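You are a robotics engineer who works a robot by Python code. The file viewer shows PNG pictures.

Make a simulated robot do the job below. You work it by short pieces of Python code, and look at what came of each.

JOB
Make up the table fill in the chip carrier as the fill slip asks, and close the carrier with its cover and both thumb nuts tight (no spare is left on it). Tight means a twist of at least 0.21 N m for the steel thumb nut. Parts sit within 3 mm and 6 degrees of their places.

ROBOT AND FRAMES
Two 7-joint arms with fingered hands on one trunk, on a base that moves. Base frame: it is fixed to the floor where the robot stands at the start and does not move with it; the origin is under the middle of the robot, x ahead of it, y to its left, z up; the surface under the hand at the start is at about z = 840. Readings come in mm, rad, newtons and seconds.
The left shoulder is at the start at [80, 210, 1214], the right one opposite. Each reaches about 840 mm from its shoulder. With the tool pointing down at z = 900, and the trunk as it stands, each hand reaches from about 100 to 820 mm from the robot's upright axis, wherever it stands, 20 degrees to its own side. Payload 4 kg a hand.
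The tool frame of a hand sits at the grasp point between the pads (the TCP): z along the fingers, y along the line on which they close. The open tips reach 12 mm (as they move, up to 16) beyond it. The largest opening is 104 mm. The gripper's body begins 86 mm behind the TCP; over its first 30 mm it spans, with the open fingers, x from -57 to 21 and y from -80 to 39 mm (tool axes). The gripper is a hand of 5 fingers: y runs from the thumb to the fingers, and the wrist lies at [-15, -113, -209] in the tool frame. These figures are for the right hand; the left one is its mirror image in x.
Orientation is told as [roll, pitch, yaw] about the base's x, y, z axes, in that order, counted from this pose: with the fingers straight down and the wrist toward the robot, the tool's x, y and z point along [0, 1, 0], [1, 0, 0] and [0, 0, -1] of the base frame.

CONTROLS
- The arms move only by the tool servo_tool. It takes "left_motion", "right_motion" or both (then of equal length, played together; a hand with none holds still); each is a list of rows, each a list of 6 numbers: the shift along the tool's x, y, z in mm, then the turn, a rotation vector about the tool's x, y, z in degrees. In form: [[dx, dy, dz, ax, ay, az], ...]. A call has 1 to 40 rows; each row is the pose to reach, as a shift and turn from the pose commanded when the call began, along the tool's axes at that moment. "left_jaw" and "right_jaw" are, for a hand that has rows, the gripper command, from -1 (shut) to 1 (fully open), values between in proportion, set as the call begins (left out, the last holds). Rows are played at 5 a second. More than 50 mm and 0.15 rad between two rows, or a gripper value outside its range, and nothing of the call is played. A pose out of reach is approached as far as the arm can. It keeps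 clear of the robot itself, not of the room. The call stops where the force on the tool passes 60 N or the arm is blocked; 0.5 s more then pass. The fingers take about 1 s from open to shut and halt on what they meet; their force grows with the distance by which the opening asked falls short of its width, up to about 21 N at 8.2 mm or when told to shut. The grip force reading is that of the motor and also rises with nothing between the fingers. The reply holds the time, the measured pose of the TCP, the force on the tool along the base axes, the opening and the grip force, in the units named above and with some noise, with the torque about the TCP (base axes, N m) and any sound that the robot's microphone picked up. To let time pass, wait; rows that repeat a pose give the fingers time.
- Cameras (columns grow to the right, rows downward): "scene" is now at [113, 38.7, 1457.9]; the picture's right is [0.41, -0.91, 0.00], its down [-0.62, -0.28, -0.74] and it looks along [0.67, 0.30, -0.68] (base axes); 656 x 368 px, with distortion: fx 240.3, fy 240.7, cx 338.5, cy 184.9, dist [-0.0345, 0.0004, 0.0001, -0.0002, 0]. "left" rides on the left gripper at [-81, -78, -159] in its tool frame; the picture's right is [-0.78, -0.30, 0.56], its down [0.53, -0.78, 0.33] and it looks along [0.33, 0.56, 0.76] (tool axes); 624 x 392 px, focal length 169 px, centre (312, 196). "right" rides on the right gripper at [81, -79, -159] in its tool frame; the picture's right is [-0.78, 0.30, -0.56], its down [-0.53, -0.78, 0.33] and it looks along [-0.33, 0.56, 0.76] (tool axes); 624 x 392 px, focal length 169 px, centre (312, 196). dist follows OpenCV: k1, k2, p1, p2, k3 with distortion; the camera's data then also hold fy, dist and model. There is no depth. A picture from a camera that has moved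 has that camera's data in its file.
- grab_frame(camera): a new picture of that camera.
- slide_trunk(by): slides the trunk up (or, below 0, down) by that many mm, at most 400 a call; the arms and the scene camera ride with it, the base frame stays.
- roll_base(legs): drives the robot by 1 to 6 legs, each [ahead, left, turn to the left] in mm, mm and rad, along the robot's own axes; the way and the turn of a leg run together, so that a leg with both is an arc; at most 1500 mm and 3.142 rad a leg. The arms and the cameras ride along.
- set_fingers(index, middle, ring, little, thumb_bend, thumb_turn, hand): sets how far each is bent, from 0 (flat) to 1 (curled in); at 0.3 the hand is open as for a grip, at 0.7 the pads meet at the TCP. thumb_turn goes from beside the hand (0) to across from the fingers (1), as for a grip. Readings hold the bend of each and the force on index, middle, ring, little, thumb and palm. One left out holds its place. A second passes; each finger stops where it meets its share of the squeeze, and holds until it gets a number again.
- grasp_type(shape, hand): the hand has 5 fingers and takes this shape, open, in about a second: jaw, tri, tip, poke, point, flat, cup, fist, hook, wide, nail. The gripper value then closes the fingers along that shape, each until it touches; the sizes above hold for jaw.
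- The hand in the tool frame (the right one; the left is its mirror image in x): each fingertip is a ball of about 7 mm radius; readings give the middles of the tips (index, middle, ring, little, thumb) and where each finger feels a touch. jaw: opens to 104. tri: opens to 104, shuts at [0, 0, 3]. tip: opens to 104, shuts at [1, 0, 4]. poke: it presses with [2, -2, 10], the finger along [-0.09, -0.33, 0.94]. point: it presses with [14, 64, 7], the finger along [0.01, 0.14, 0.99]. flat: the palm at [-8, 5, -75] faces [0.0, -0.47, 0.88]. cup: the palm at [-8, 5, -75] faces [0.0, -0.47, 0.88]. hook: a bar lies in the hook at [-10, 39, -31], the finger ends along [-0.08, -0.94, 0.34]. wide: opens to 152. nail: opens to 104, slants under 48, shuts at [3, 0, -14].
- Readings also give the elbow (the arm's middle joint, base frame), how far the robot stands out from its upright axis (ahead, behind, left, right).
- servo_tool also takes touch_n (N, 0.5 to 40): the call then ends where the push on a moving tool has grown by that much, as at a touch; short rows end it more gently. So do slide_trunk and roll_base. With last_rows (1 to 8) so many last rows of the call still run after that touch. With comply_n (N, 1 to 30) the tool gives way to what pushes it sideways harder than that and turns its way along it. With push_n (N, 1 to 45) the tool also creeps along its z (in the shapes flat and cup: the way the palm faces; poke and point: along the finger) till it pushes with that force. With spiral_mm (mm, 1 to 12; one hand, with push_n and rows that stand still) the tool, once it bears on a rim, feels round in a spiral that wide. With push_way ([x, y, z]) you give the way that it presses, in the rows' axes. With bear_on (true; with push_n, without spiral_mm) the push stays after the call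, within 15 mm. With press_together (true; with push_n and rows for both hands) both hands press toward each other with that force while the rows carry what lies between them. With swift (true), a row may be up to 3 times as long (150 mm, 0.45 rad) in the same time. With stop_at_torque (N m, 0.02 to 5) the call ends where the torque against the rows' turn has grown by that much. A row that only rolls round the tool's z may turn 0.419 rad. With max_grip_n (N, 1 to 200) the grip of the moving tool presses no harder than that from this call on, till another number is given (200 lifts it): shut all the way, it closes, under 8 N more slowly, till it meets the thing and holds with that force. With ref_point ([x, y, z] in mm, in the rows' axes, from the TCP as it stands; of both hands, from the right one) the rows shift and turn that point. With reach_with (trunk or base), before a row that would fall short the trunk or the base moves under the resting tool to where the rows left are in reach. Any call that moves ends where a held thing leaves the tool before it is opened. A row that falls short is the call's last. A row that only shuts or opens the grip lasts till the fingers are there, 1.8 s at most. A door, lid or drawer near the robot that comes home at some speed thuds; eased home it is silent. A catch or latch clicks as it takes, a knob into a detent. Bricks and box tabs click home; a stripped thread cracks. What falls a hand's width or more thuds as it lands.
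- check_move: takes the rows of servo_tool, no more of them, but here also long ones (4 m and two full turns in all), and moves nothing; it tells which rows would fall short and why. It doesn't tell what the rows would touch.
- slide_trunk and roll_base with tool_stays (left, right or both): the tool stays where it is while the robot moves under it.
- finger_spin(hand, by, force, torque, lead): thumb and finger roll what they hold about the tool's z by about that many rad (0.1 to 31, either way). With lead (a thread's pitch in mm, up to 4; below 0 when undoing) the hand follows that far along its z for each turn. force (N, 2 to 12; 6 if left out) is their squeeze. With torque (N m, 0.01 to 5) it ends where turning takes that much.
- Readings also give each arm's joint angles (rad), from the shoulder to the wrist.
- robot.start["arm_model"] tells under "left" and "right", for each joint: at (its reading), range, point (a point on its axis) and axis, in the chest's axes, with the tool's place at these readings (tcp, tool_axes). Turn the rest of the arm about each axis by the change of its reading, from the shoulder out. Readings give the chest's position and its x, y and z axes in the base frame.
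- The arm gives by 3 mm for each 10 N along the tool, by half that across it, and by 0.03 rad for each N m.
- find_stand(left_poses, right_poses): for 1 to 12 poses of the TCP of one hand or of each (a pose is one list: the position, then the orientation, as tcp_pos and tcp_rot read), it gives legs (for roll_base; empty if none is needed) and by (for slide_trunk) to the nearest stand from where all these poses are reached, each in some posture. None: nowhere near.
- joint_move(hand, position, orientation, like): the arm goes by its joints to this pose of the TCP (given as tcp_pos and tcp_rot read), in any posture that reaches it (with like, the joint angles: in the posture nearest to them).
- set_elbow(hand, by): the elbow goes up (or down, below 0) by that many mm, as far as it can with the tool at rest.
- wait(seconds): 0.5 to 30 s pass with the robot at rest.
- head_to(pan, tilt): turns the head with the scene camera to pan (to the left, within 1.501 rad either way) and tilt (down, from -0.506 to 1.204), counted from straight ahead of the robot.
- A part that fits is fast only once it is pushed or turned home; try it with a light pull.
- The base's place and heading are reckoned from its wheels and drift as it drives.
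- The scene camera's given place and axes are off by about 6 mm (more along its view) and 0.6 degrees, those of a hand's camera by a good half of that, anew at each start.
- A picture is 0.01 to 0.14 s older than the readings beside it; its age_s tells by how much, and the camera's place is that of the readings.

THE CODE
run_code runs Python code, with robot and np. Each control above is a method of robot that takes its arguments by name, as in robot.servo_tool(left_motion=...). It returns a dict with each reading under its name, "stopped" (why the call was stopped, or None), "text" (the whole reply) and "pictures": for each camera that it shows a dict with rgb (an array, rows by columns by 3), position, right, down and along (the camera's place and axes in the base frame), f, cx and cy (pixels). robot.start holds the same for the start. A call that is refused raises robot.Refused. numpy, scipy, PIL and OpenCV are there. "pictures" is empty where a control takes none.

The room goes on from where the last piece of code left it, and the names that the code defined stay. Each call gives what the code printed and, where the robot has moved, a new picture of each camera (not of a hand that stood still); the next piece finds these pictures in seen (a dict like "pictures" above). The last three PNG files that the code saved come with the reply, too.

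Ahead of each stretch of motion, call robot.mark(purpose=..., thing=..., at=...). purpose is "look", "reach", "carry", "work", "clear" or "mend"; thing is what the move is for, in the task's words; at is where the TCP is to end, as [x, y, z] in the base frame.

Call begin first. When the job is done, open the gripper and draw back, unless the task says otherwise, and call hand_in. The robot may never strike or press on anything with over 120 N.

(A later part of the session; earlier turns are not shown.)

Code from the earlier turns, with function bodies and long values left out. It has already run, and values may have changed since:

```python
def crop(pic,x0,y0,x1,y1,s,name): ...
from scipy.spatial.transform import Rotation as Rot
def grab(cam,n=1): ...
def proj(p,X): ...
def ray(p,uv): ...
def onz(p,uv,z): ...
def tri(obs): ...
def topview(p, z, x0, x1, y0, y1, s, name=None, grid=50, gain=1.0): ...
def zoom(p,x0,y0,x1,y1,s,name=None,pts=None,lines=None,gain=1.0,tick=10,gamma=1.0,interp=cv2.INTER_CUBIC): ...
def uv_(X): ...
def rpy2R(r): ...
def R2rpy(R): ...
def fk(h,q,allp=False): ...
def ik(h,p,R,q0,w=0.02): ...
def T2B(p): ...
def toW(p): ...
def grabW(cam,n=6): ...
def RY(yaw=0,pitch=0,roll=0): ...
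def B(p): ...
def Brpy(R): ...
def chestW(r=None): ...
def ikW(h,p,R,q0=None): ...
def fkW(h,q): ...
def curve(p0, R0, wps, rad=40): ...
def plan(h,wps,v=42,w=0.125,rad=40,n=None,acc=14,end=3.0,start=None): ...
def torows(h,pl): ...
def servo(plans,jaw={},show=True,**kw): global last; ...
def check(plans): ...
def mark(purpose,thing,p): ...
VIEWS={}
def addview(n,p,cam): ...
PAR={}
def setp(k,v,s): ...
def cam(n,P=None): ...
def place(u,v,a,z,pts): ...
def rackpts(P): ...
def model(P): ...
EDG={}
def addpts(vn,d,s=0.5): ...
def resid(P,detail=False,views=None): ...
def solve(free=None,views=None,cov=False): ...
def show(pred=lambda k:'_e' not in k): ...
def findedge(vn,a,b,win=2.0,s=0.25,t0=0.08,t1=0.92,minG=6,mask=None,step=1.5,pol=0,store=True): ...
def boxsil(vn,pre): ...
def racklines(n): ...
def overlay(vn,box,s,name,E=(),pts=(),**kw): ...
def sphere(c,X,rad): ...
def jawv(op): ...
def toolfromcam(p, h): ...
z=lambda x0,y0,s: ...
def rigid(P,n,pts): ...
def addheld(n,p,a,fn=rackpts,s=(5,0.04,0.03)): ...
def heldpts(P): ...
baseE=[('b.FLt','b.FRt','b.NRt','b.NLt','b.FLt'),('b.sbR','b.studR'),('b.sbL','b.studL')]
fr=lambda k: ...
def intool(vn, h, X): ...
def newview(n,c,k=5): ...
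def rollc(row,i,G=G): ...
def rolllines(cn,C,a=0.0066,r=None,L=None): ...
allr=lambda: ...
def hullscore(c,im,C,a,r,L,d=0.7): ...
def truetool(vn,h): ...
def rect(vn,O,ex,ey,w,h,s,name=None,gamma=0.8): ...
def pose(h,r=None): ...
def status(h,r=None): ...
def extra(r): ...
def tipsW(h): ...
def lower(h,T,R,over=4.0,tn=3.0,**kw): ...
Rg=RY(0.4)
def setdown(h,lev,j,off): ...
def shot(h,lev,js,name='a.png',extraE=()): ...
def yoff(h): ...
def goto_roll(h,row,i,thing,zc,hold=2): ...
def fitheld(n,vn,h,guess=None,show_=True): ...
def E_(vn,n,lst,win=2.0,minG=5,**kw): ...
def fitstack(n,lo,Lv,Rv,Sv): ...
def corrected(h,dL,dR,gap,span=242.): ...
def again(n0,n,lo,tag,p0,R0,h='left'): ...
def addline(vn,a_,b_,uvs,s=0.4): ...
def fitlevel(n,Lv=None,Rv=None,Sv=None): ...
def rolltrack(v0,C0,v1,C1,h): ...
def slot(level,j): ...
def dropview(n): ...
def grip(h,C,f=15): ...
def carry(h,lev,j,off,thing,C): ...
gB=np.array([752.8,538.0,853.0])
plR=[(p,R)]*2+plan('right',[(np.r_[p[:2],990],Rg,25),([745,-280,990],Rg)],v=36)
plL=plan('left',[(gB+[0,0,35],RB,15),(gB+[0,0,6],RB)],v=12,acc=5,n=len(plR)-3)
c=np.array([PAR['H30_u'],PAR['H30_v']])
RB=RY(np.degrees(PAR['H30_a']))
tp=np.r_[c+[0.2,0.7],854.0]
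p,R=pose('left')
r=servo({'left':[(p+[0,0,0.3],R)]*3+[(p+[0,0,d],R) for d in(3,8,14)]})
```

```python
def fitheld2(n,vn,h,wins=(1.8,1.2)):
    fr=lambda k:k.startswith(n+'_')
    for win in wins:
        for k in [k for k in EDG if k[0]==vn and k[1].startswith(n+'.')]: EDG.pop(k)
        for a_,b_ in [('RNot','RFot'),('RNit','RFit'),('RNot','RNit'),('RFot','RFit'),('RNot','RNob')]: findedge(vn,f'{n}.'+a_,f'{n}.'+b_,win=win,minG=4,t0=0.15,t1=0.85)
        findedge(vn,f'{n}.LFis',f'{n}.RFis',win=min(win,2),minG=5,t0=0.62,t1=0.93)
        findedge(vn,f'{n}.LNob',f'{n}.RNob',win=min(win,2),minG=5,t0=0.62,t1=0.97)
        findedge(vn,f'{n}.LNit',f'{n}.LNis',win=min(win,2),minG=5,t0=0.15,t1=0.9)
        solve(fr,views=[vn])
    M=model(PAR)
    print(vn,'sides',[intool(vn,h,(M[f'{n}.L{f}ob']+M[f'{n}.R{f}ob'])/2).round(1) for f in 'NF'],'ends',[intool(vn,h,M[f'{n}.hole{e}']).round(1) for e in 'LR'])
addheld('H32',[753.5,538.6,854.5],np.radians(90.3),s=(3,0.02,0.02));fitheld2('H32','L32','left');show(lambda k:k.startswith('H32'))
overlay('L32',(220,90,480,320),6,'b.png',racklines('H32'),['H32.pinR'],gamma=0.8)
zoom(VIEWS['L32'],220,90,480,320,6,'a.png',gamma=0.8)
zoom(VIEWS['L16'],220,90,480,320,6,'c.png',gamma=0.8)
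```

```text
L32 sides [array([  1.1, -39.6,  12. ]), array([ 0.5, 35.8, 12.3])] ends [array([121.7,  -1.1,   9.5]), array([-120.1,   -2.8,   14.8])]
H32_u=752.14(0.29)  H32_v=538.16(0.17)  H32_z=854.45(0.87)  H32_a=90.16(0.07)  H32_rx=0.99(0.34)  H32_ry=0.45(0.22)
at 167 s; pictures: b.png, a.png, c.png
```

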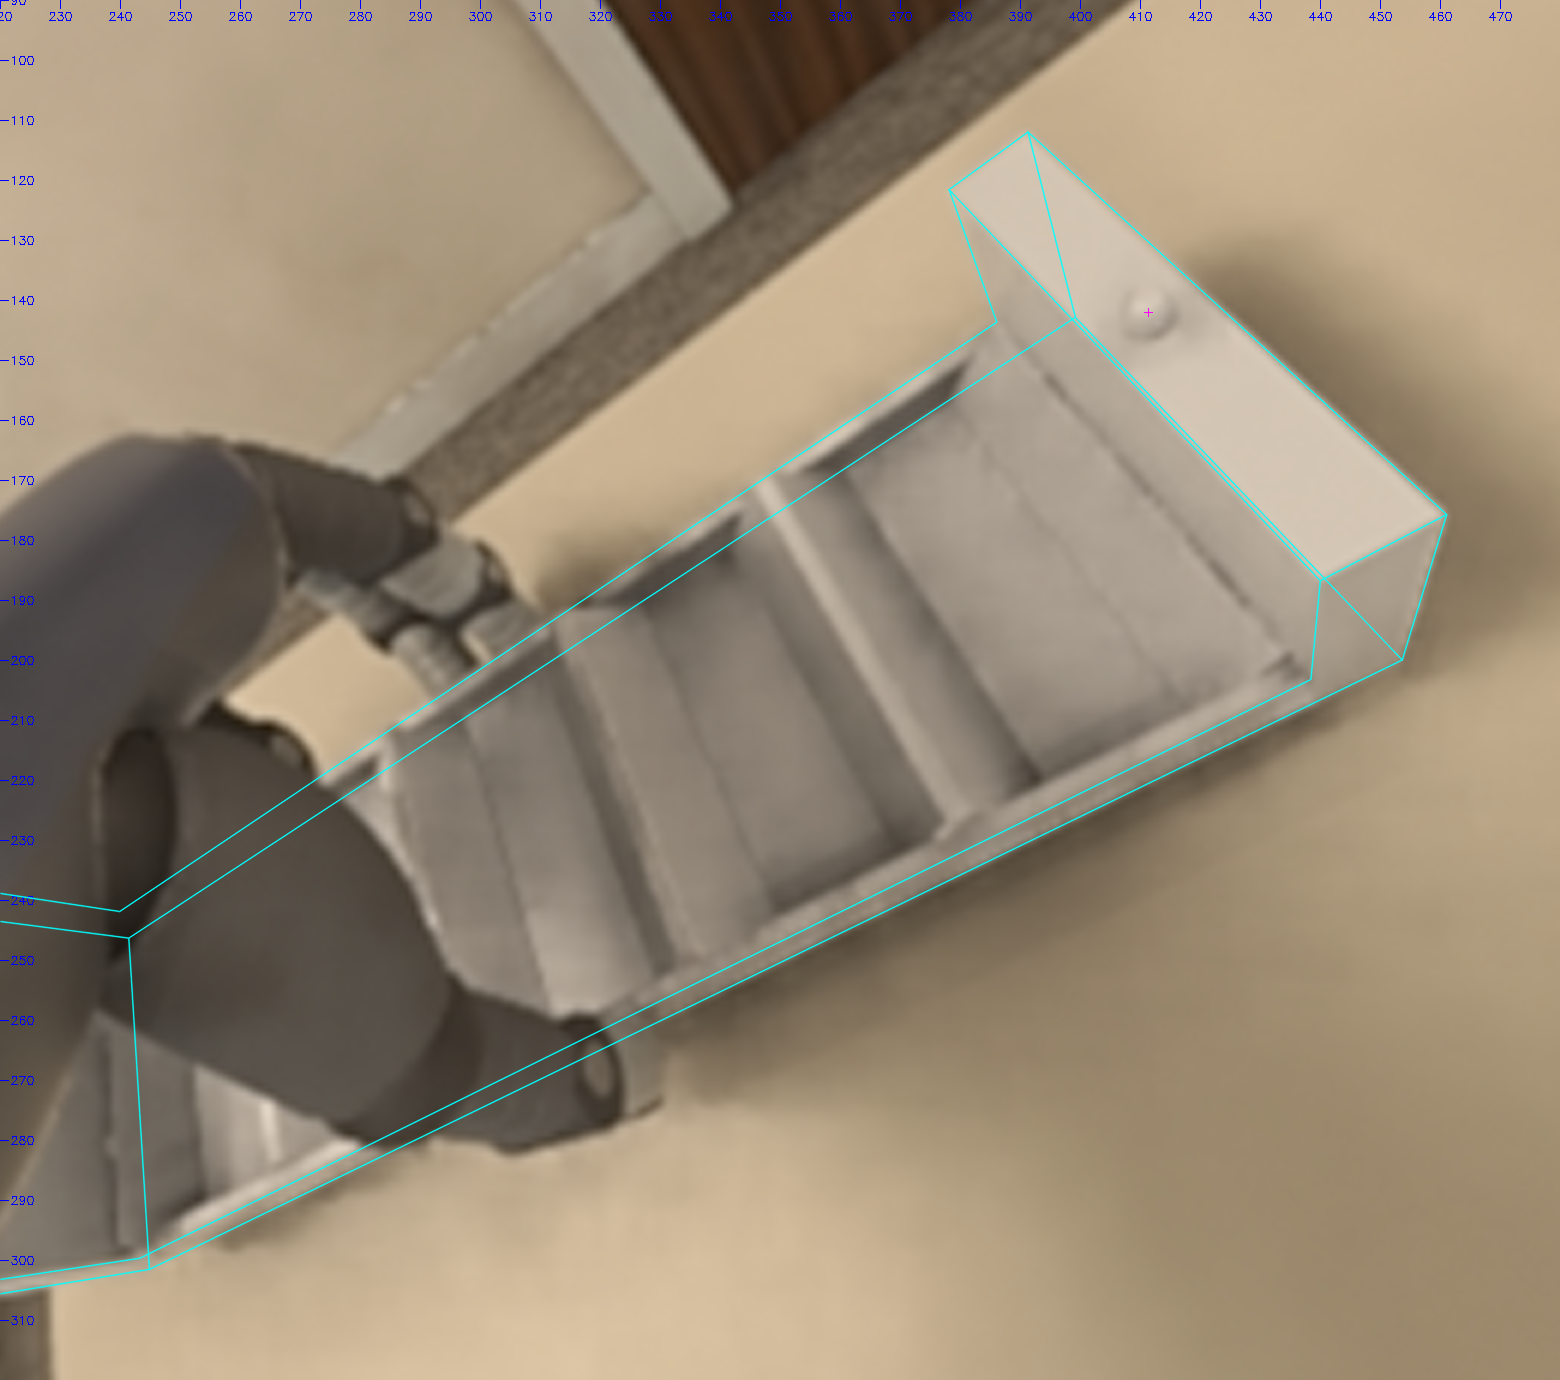

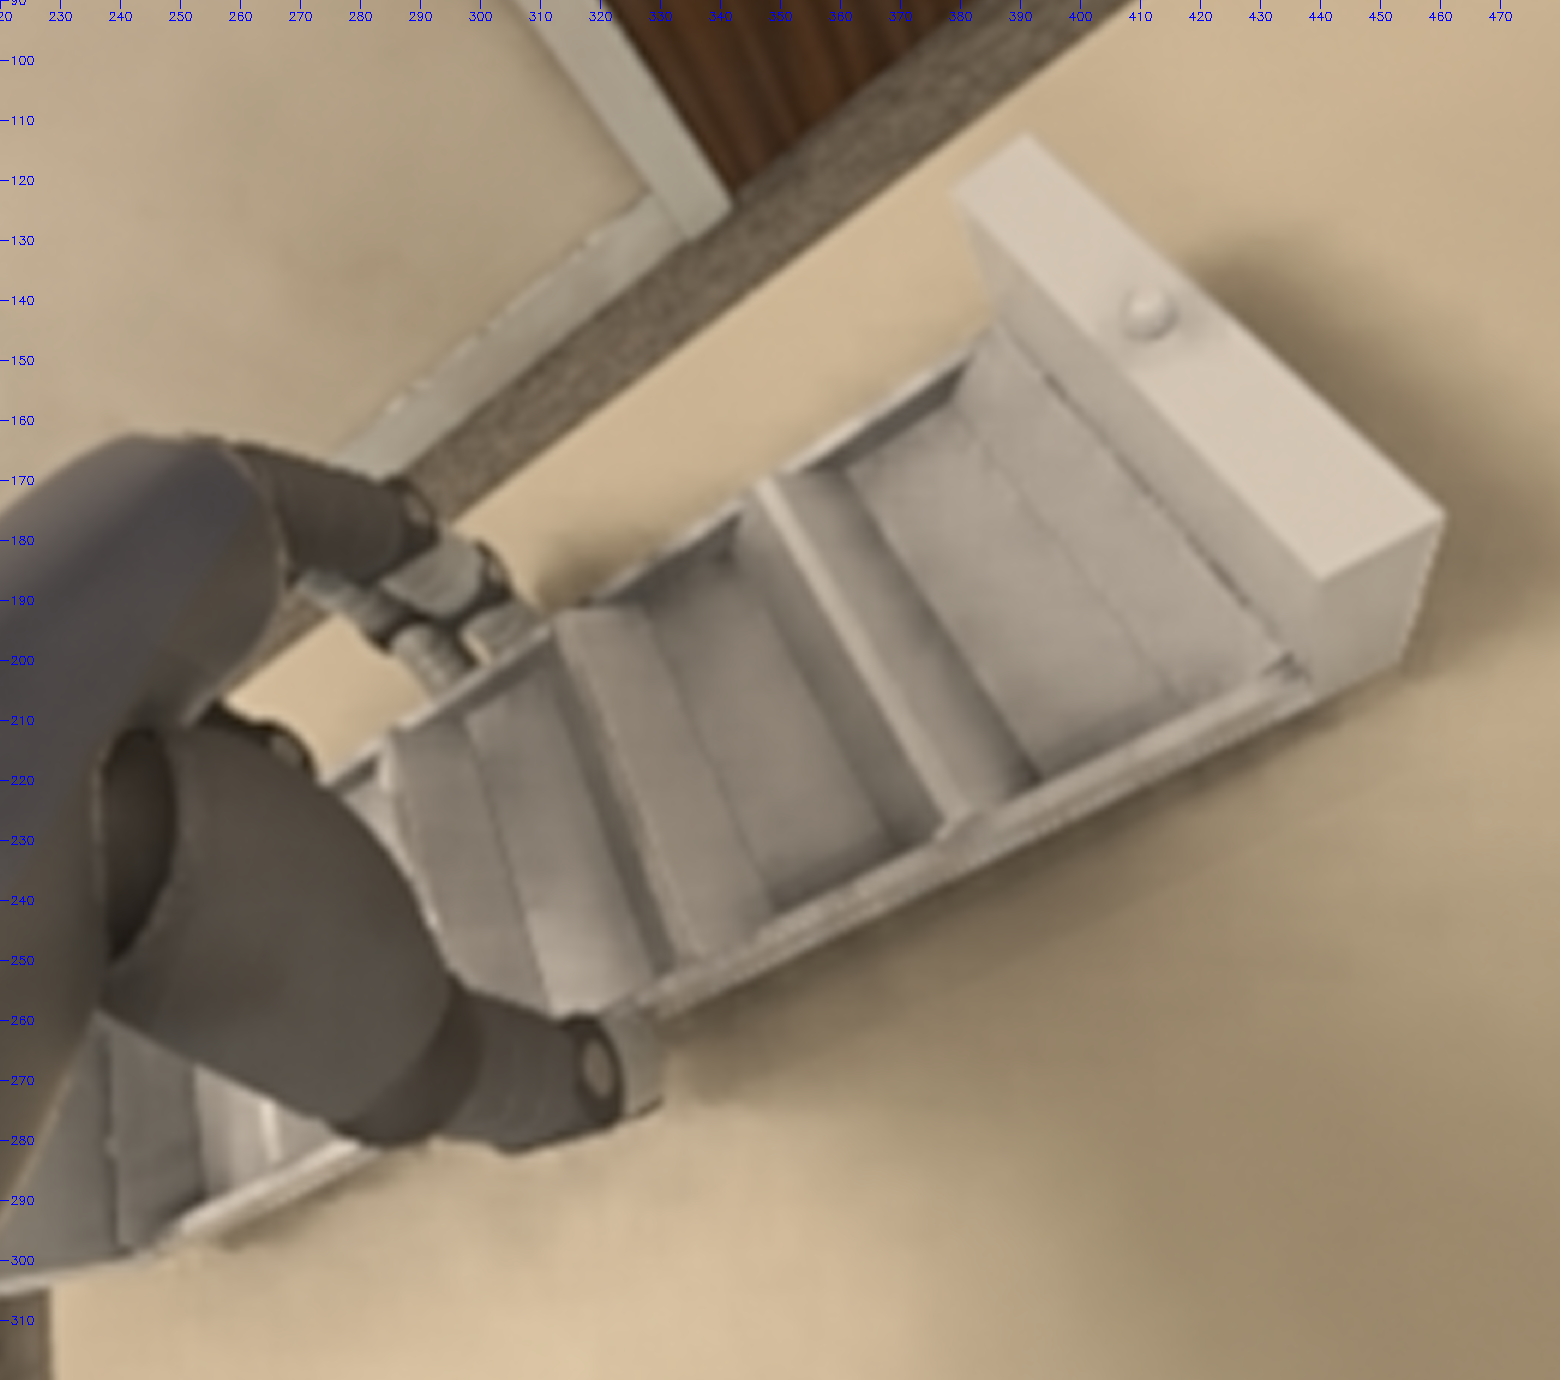

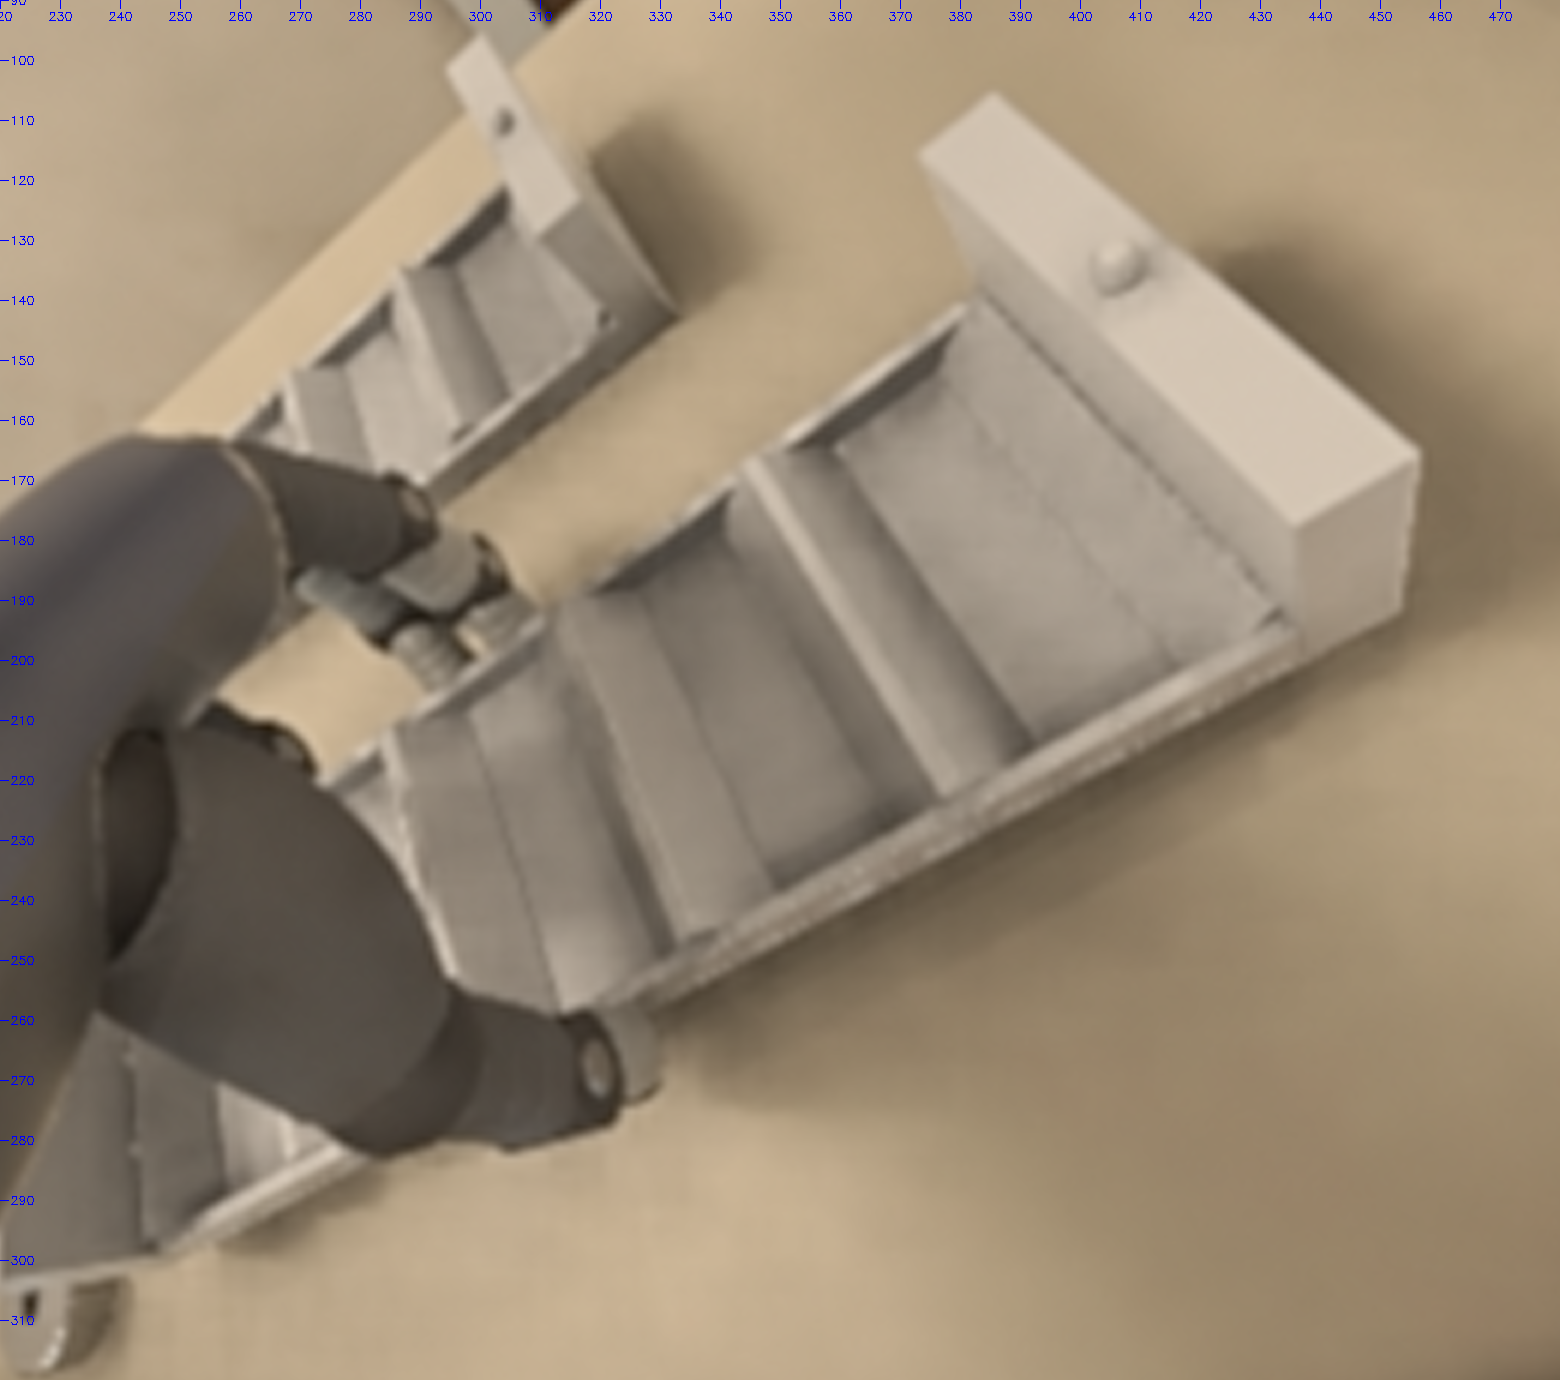

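```python
def heldT(n,h):
    p,R=pose(h);c=np.array([PAR[f'{n}_{k}'] for k in 'uvz']);Ro=Rot.from_euler('xyz',[PAR[n+'_rx'],PAR[n+'_ry'],PAR[n+'_a']]).as_matrix()
    return R.T@(c-p),R.T@Ro
def toolfor(ct,Rt,c,Ro):
    R=Ro@Rt.T;return np.array(c)-R@ct,R
ct,Rt_=heldT('H32','left')
tp,Rh=toolfor(ct,Rt_,[673.3,7.6,957.0],Rot.from_euler('z',0.3,degrees=True).as_matrix())
print(ct,tp,np.degrees(R2rpy(Rh)))
p,R=pose('left')
mark('carry','third chip rack',tp-[0,0,13])
pl=plan('left',[(np.r_[p[:2],925],R,35),([740,330,983],RY(52),70),(np.r_[tp[0],tp[1]+45,984],Rh,30),(tp,Rh)],v=40,w=0.125,acc=10)
print(len(pl))
for q,Rq in pl:
    c=q+Rq@ct;Ro=Rq@Rt_;print(c.round(0),(c+Ro@[0,-127,0]).round(0),np.degrees(R2rpy(Rq))[2].round(0))
print(check({'left':pl}))
```

```text
[ 0.79 -1.93 12.18] [675.19   7.1  969.2 ] [-1.26 -0.21  0.7 ]
20
[752. 538. 863.] [879. 538. 861.] 91.0
[752. 538. 882.] [879. 538. 880.] 91.0
[752. 528. 908.] [879. 528. 906.] 91.0
[750. 507. 921.] [876. 495. 919.] 85.0
[747. 469. 932.] [871. 442. 930.] 78.0
[745. 432. 942.] [865. 389. 940.] 71.0
[742. 394. 953.] [856. 337. 950.] 64.0
[739. 356. 962.] [845. 286. 959.] 57.0
[734. 318. 968.] [831. 237. 965.] 51.0
[727. 283. 971.] [814. 190. 968.] 44.0
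[718. 245. 971.] [793. 143. 969.] 36.0
[709. 207. 971.] [771.  96. 970.] 29.0
[701. 169. 971.] [748.  51. 970.] 22.0
[692. 131. 972.] [724.   8. 971.] 15.0
[683.  93. 972.] [700. -32. 971.] 8.0
[677.  68. 971.] [681. -59. 971.] 2.0
[674.  46. 968.] [675. -81. 968.] 1.0
[673.  27. 963.] [ 674. -100.  963.] 1.0
[673.  14. 959.] [ 674. -113.  959.] 1.0
[673.   8. 957.] [ 674. -119.  957.] 1.0
every row is in reach
left fingertips at the last pose, as now bent (base frame): [[695.0, 169.0, 963.0], [691.0, 185.0, 964.0], [642.0, 191.0, 1031.0], [638.0, 203.0, 1037.0], [610.0, 156.0, 964.0]]
at 167 s; pictures: scene
```

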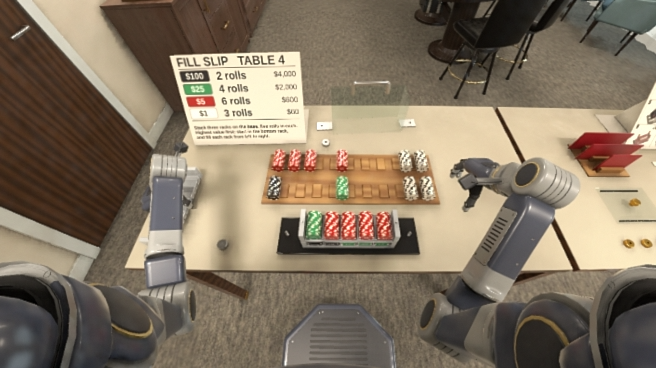

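```python
r=servo({'left':pl})
print(r['left_fingertips'])
newview('L33','left',3);newview('R33','right',3);newview('S33','scene',3)
p,R=pose('left');e=Rot.from_matrix(R@Rt_).as_euler('xyz')
addheld('H33',p+R@ct,e[2],s=(3,0.02,0.02));setp('H33_rx',e[0],0.02);setp('H33_ry',e[1],0.02)
overlay('L33',(220,90,480,320),6,'a.png',racklines('H33')+racklines('H23'),['H33.pinR','H33.holeR','H23.pbR'],gamma=0.8)
overlay('R33',(0,120,220,310),7,'b.png',racklines('H33')+racklines('H23'),['H33.pinR','H33.holeR','H23.pbR'],gamma=0.8)
overlay('S33',(265,185,435,265),9,'c.png',racklines('H33'),['H33.pinL','H33.pinR'],gamma=0.8)
```

```text
t 172.5 rows 20 stopped None 
  left p=[675.8   8.6 968.8] rpy=[-1.6   0.06  0.59] rd=[ 0.2 -1.6 -0.8] F=[ 0.   0.1 -1.4] T=[-0.    0.03 -0.02] open=73.5 grip=10.0 ff=[5.0, 2.8, 0.0, 0.1, 7.8, 0.0] elbow=[ 496.  270. 1017.] touch=[[-8.9, 35.7, 4.5], [8.9, 35.8, 4.9], None, None, [-0.3, -38.9, 4.7]]
[[-9.2, 40.1, 4.3], [8.6, 41.6, 4.1], [25.0, -5.0, -67.0], [36.5, -6.6, -70.6], [-0.4, -44.5, 4.0]]
at 173 s; pictures: scene, left, a.png, b.png, c.png
```

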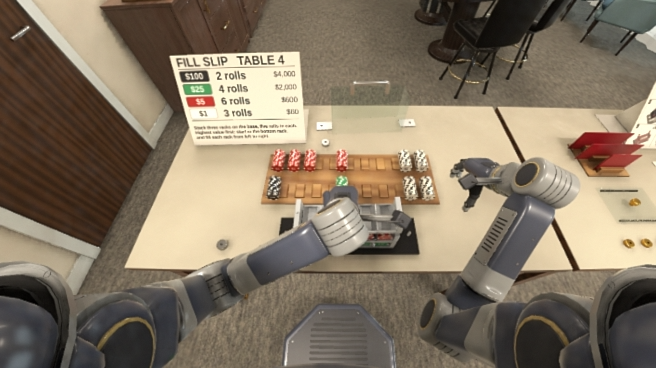

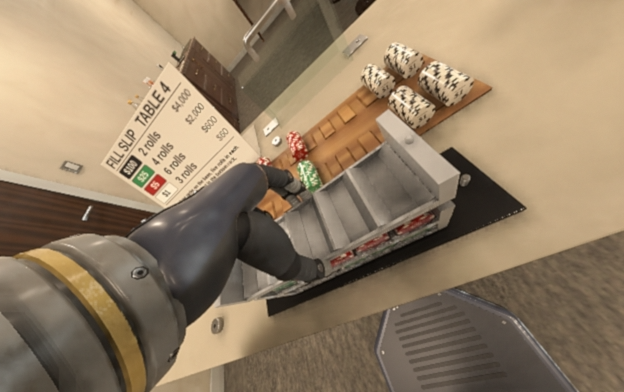

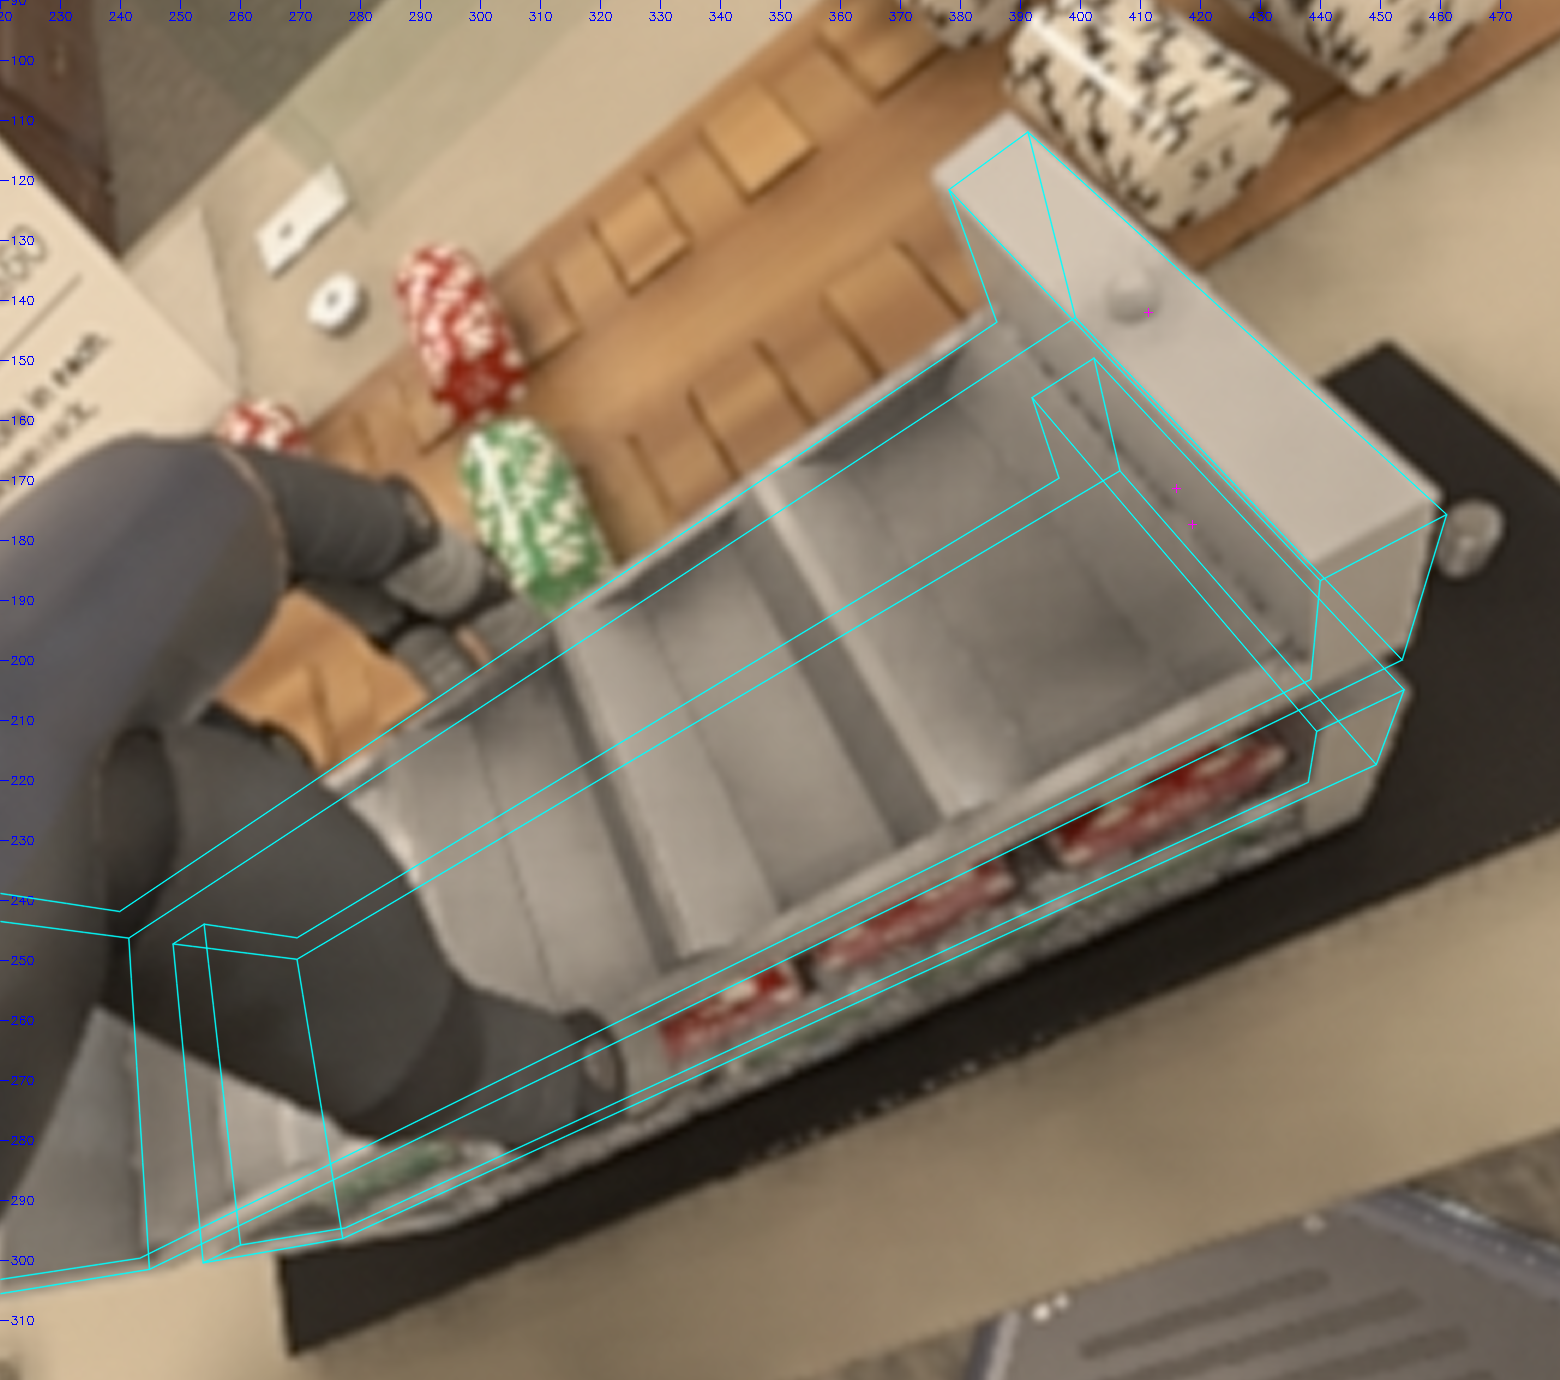

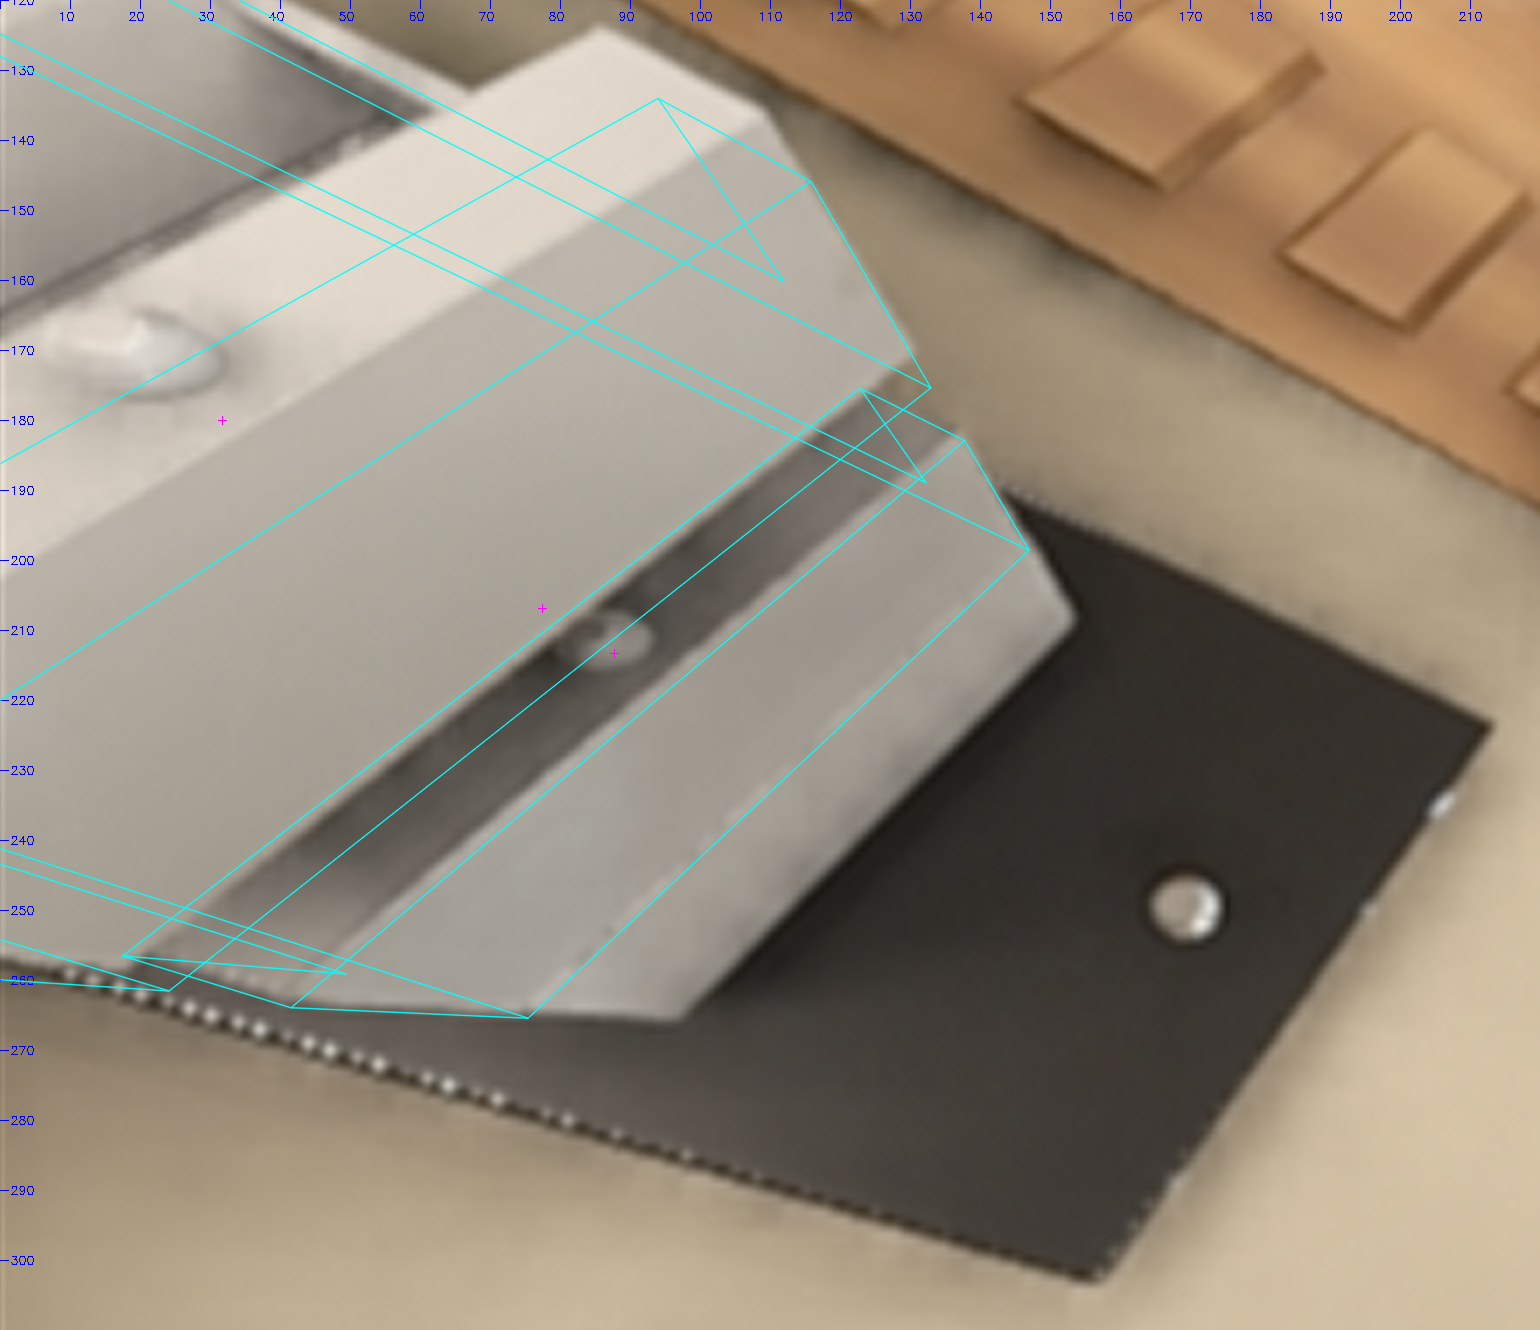

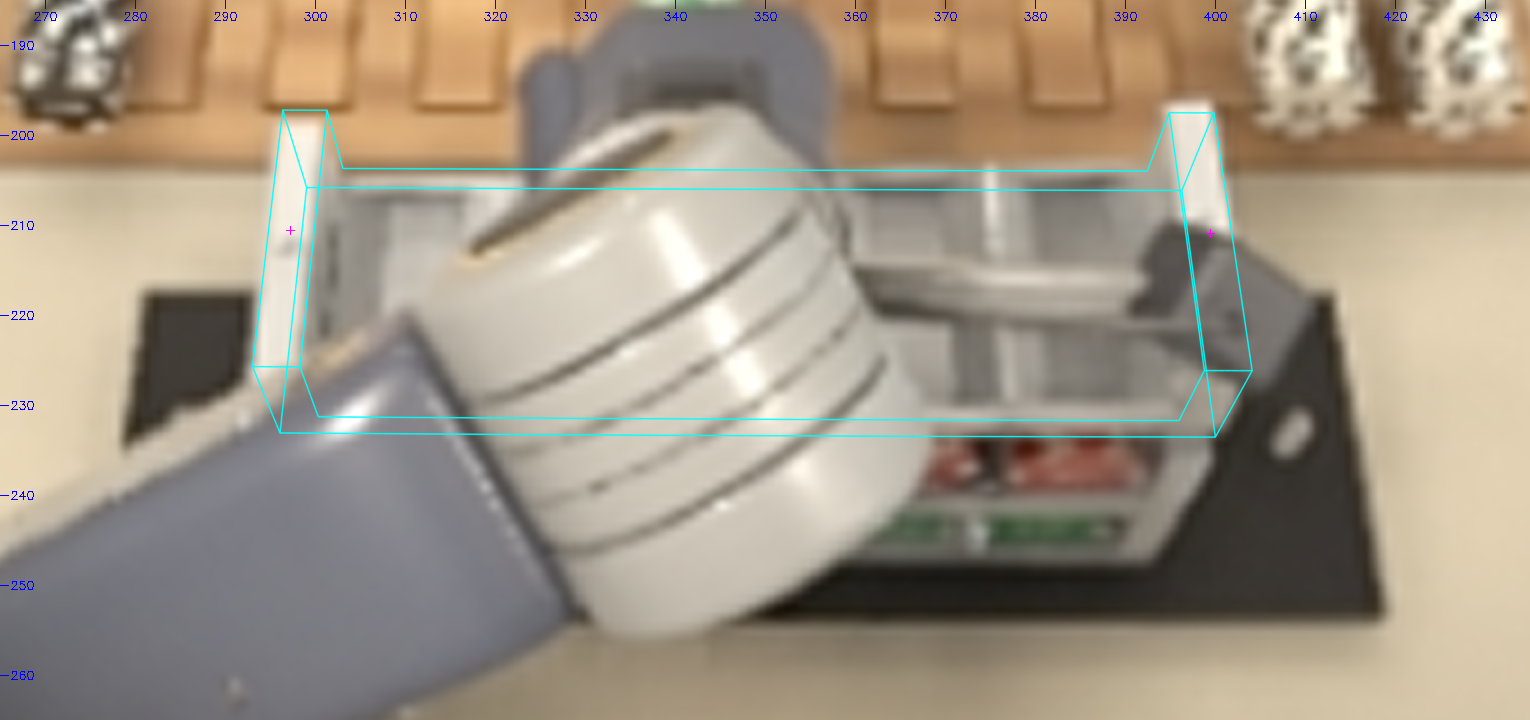

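```python
zr=z(0,120,7);zl=z(220,90,6);zs=z(265,185,9)
addpts('R33',{'H33.RFit':zr(600,27),'H33.RFot':zr(765,107),'H33.RFob':zr(916,350),'H23.RFot':zr(960,428),'H6.RFob':zr(1077,620),'H6.RNob':zr(682,1021),'b.FRt':zr(1494,722),'b.NRt':zr(1102,1283)},0.7)
addpts('L33',{'H33.RFot':zl(1008,112),'H33.RFit':zl(932,175),'H33.RNot':zl(1441,494),'H33.RNit':zl(1311,557),'H23.RNot':zl(1411,686),'b.FRt':zl(1388,340),'b.NLt':zl(288,1358)},0.7)
addpts('S33',{'H33.RFit':zs(1163,101),'H33.RFot':zs(1211,101),'H33.LFot':zs(279,121),'H33.LFit':zs(323,121),'b.FLt':zs(143,291),'b.NRt':zs(1386,620)},0.5)
solve(lambda k:k.startswith(('H33_','L33_','R33_','S33_')),views=['L33','R33','S33']);show(lambda k:k.startswith('H33'))
dL,dR=fitstack('H33','H23','L33','R33','S33')
overlay('L33',(220,90,480,320),6,'a.png',racklines('H33')+racklines('H23'),['H33.pinR','H33.holeR','H23.pbR'],gamma=0.8)
overlay('R33',(0,120,220,310),7,'b.png',racklines('H33')+racklines('H23'),['H33.pinR','H33.holeR','H23.pbR'],gamma=0.8)
overlay('S33',(265,185,435,265),9,'c.png',racklines('H33'),['H33.pinL','H33.pinR'],gamma=0.8)
M=model(PAR);print(M['H23.pbL'],M['H23.pbR'],M['H6.pbL'],M['H6.pbR'],M['b.pbL'],M['b.pbR'])
```

```text
H33_u=673.18(0.58)  H33_v=9.24(0.44)  H33_z=958.26(0.94)  H33_a=0.77(0.28)  H33_rx=-2.20(0.45)  H33_ry=0.28(0.53)
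H33_u=673.96(0.14)  H33_v=8.74(0.12)  H33_z=957.76(0.32)  H33_a=0.47(0.06)  H33_rx=-2.35(0.12)  H33_ry=0.35(0.14)
hole-pin L [0.3 0.9 9.8] R [ 1.2  1.2 19.4]
('R33', 'H33.RFit') [ 0.6  -0.14]
('L33', 'H23.RNot') [-0.73  0.97]
[672.67 128.63 942.97] [ 673.74 -113.24  943.28] [671.8  127.76 899.07] [ 674.05 -114.09  899.07] [672.19 128.27 853.22] [ 674.06 -113.59  853.22]
at 173 s; pictures: a.png, b.png, c.png
```

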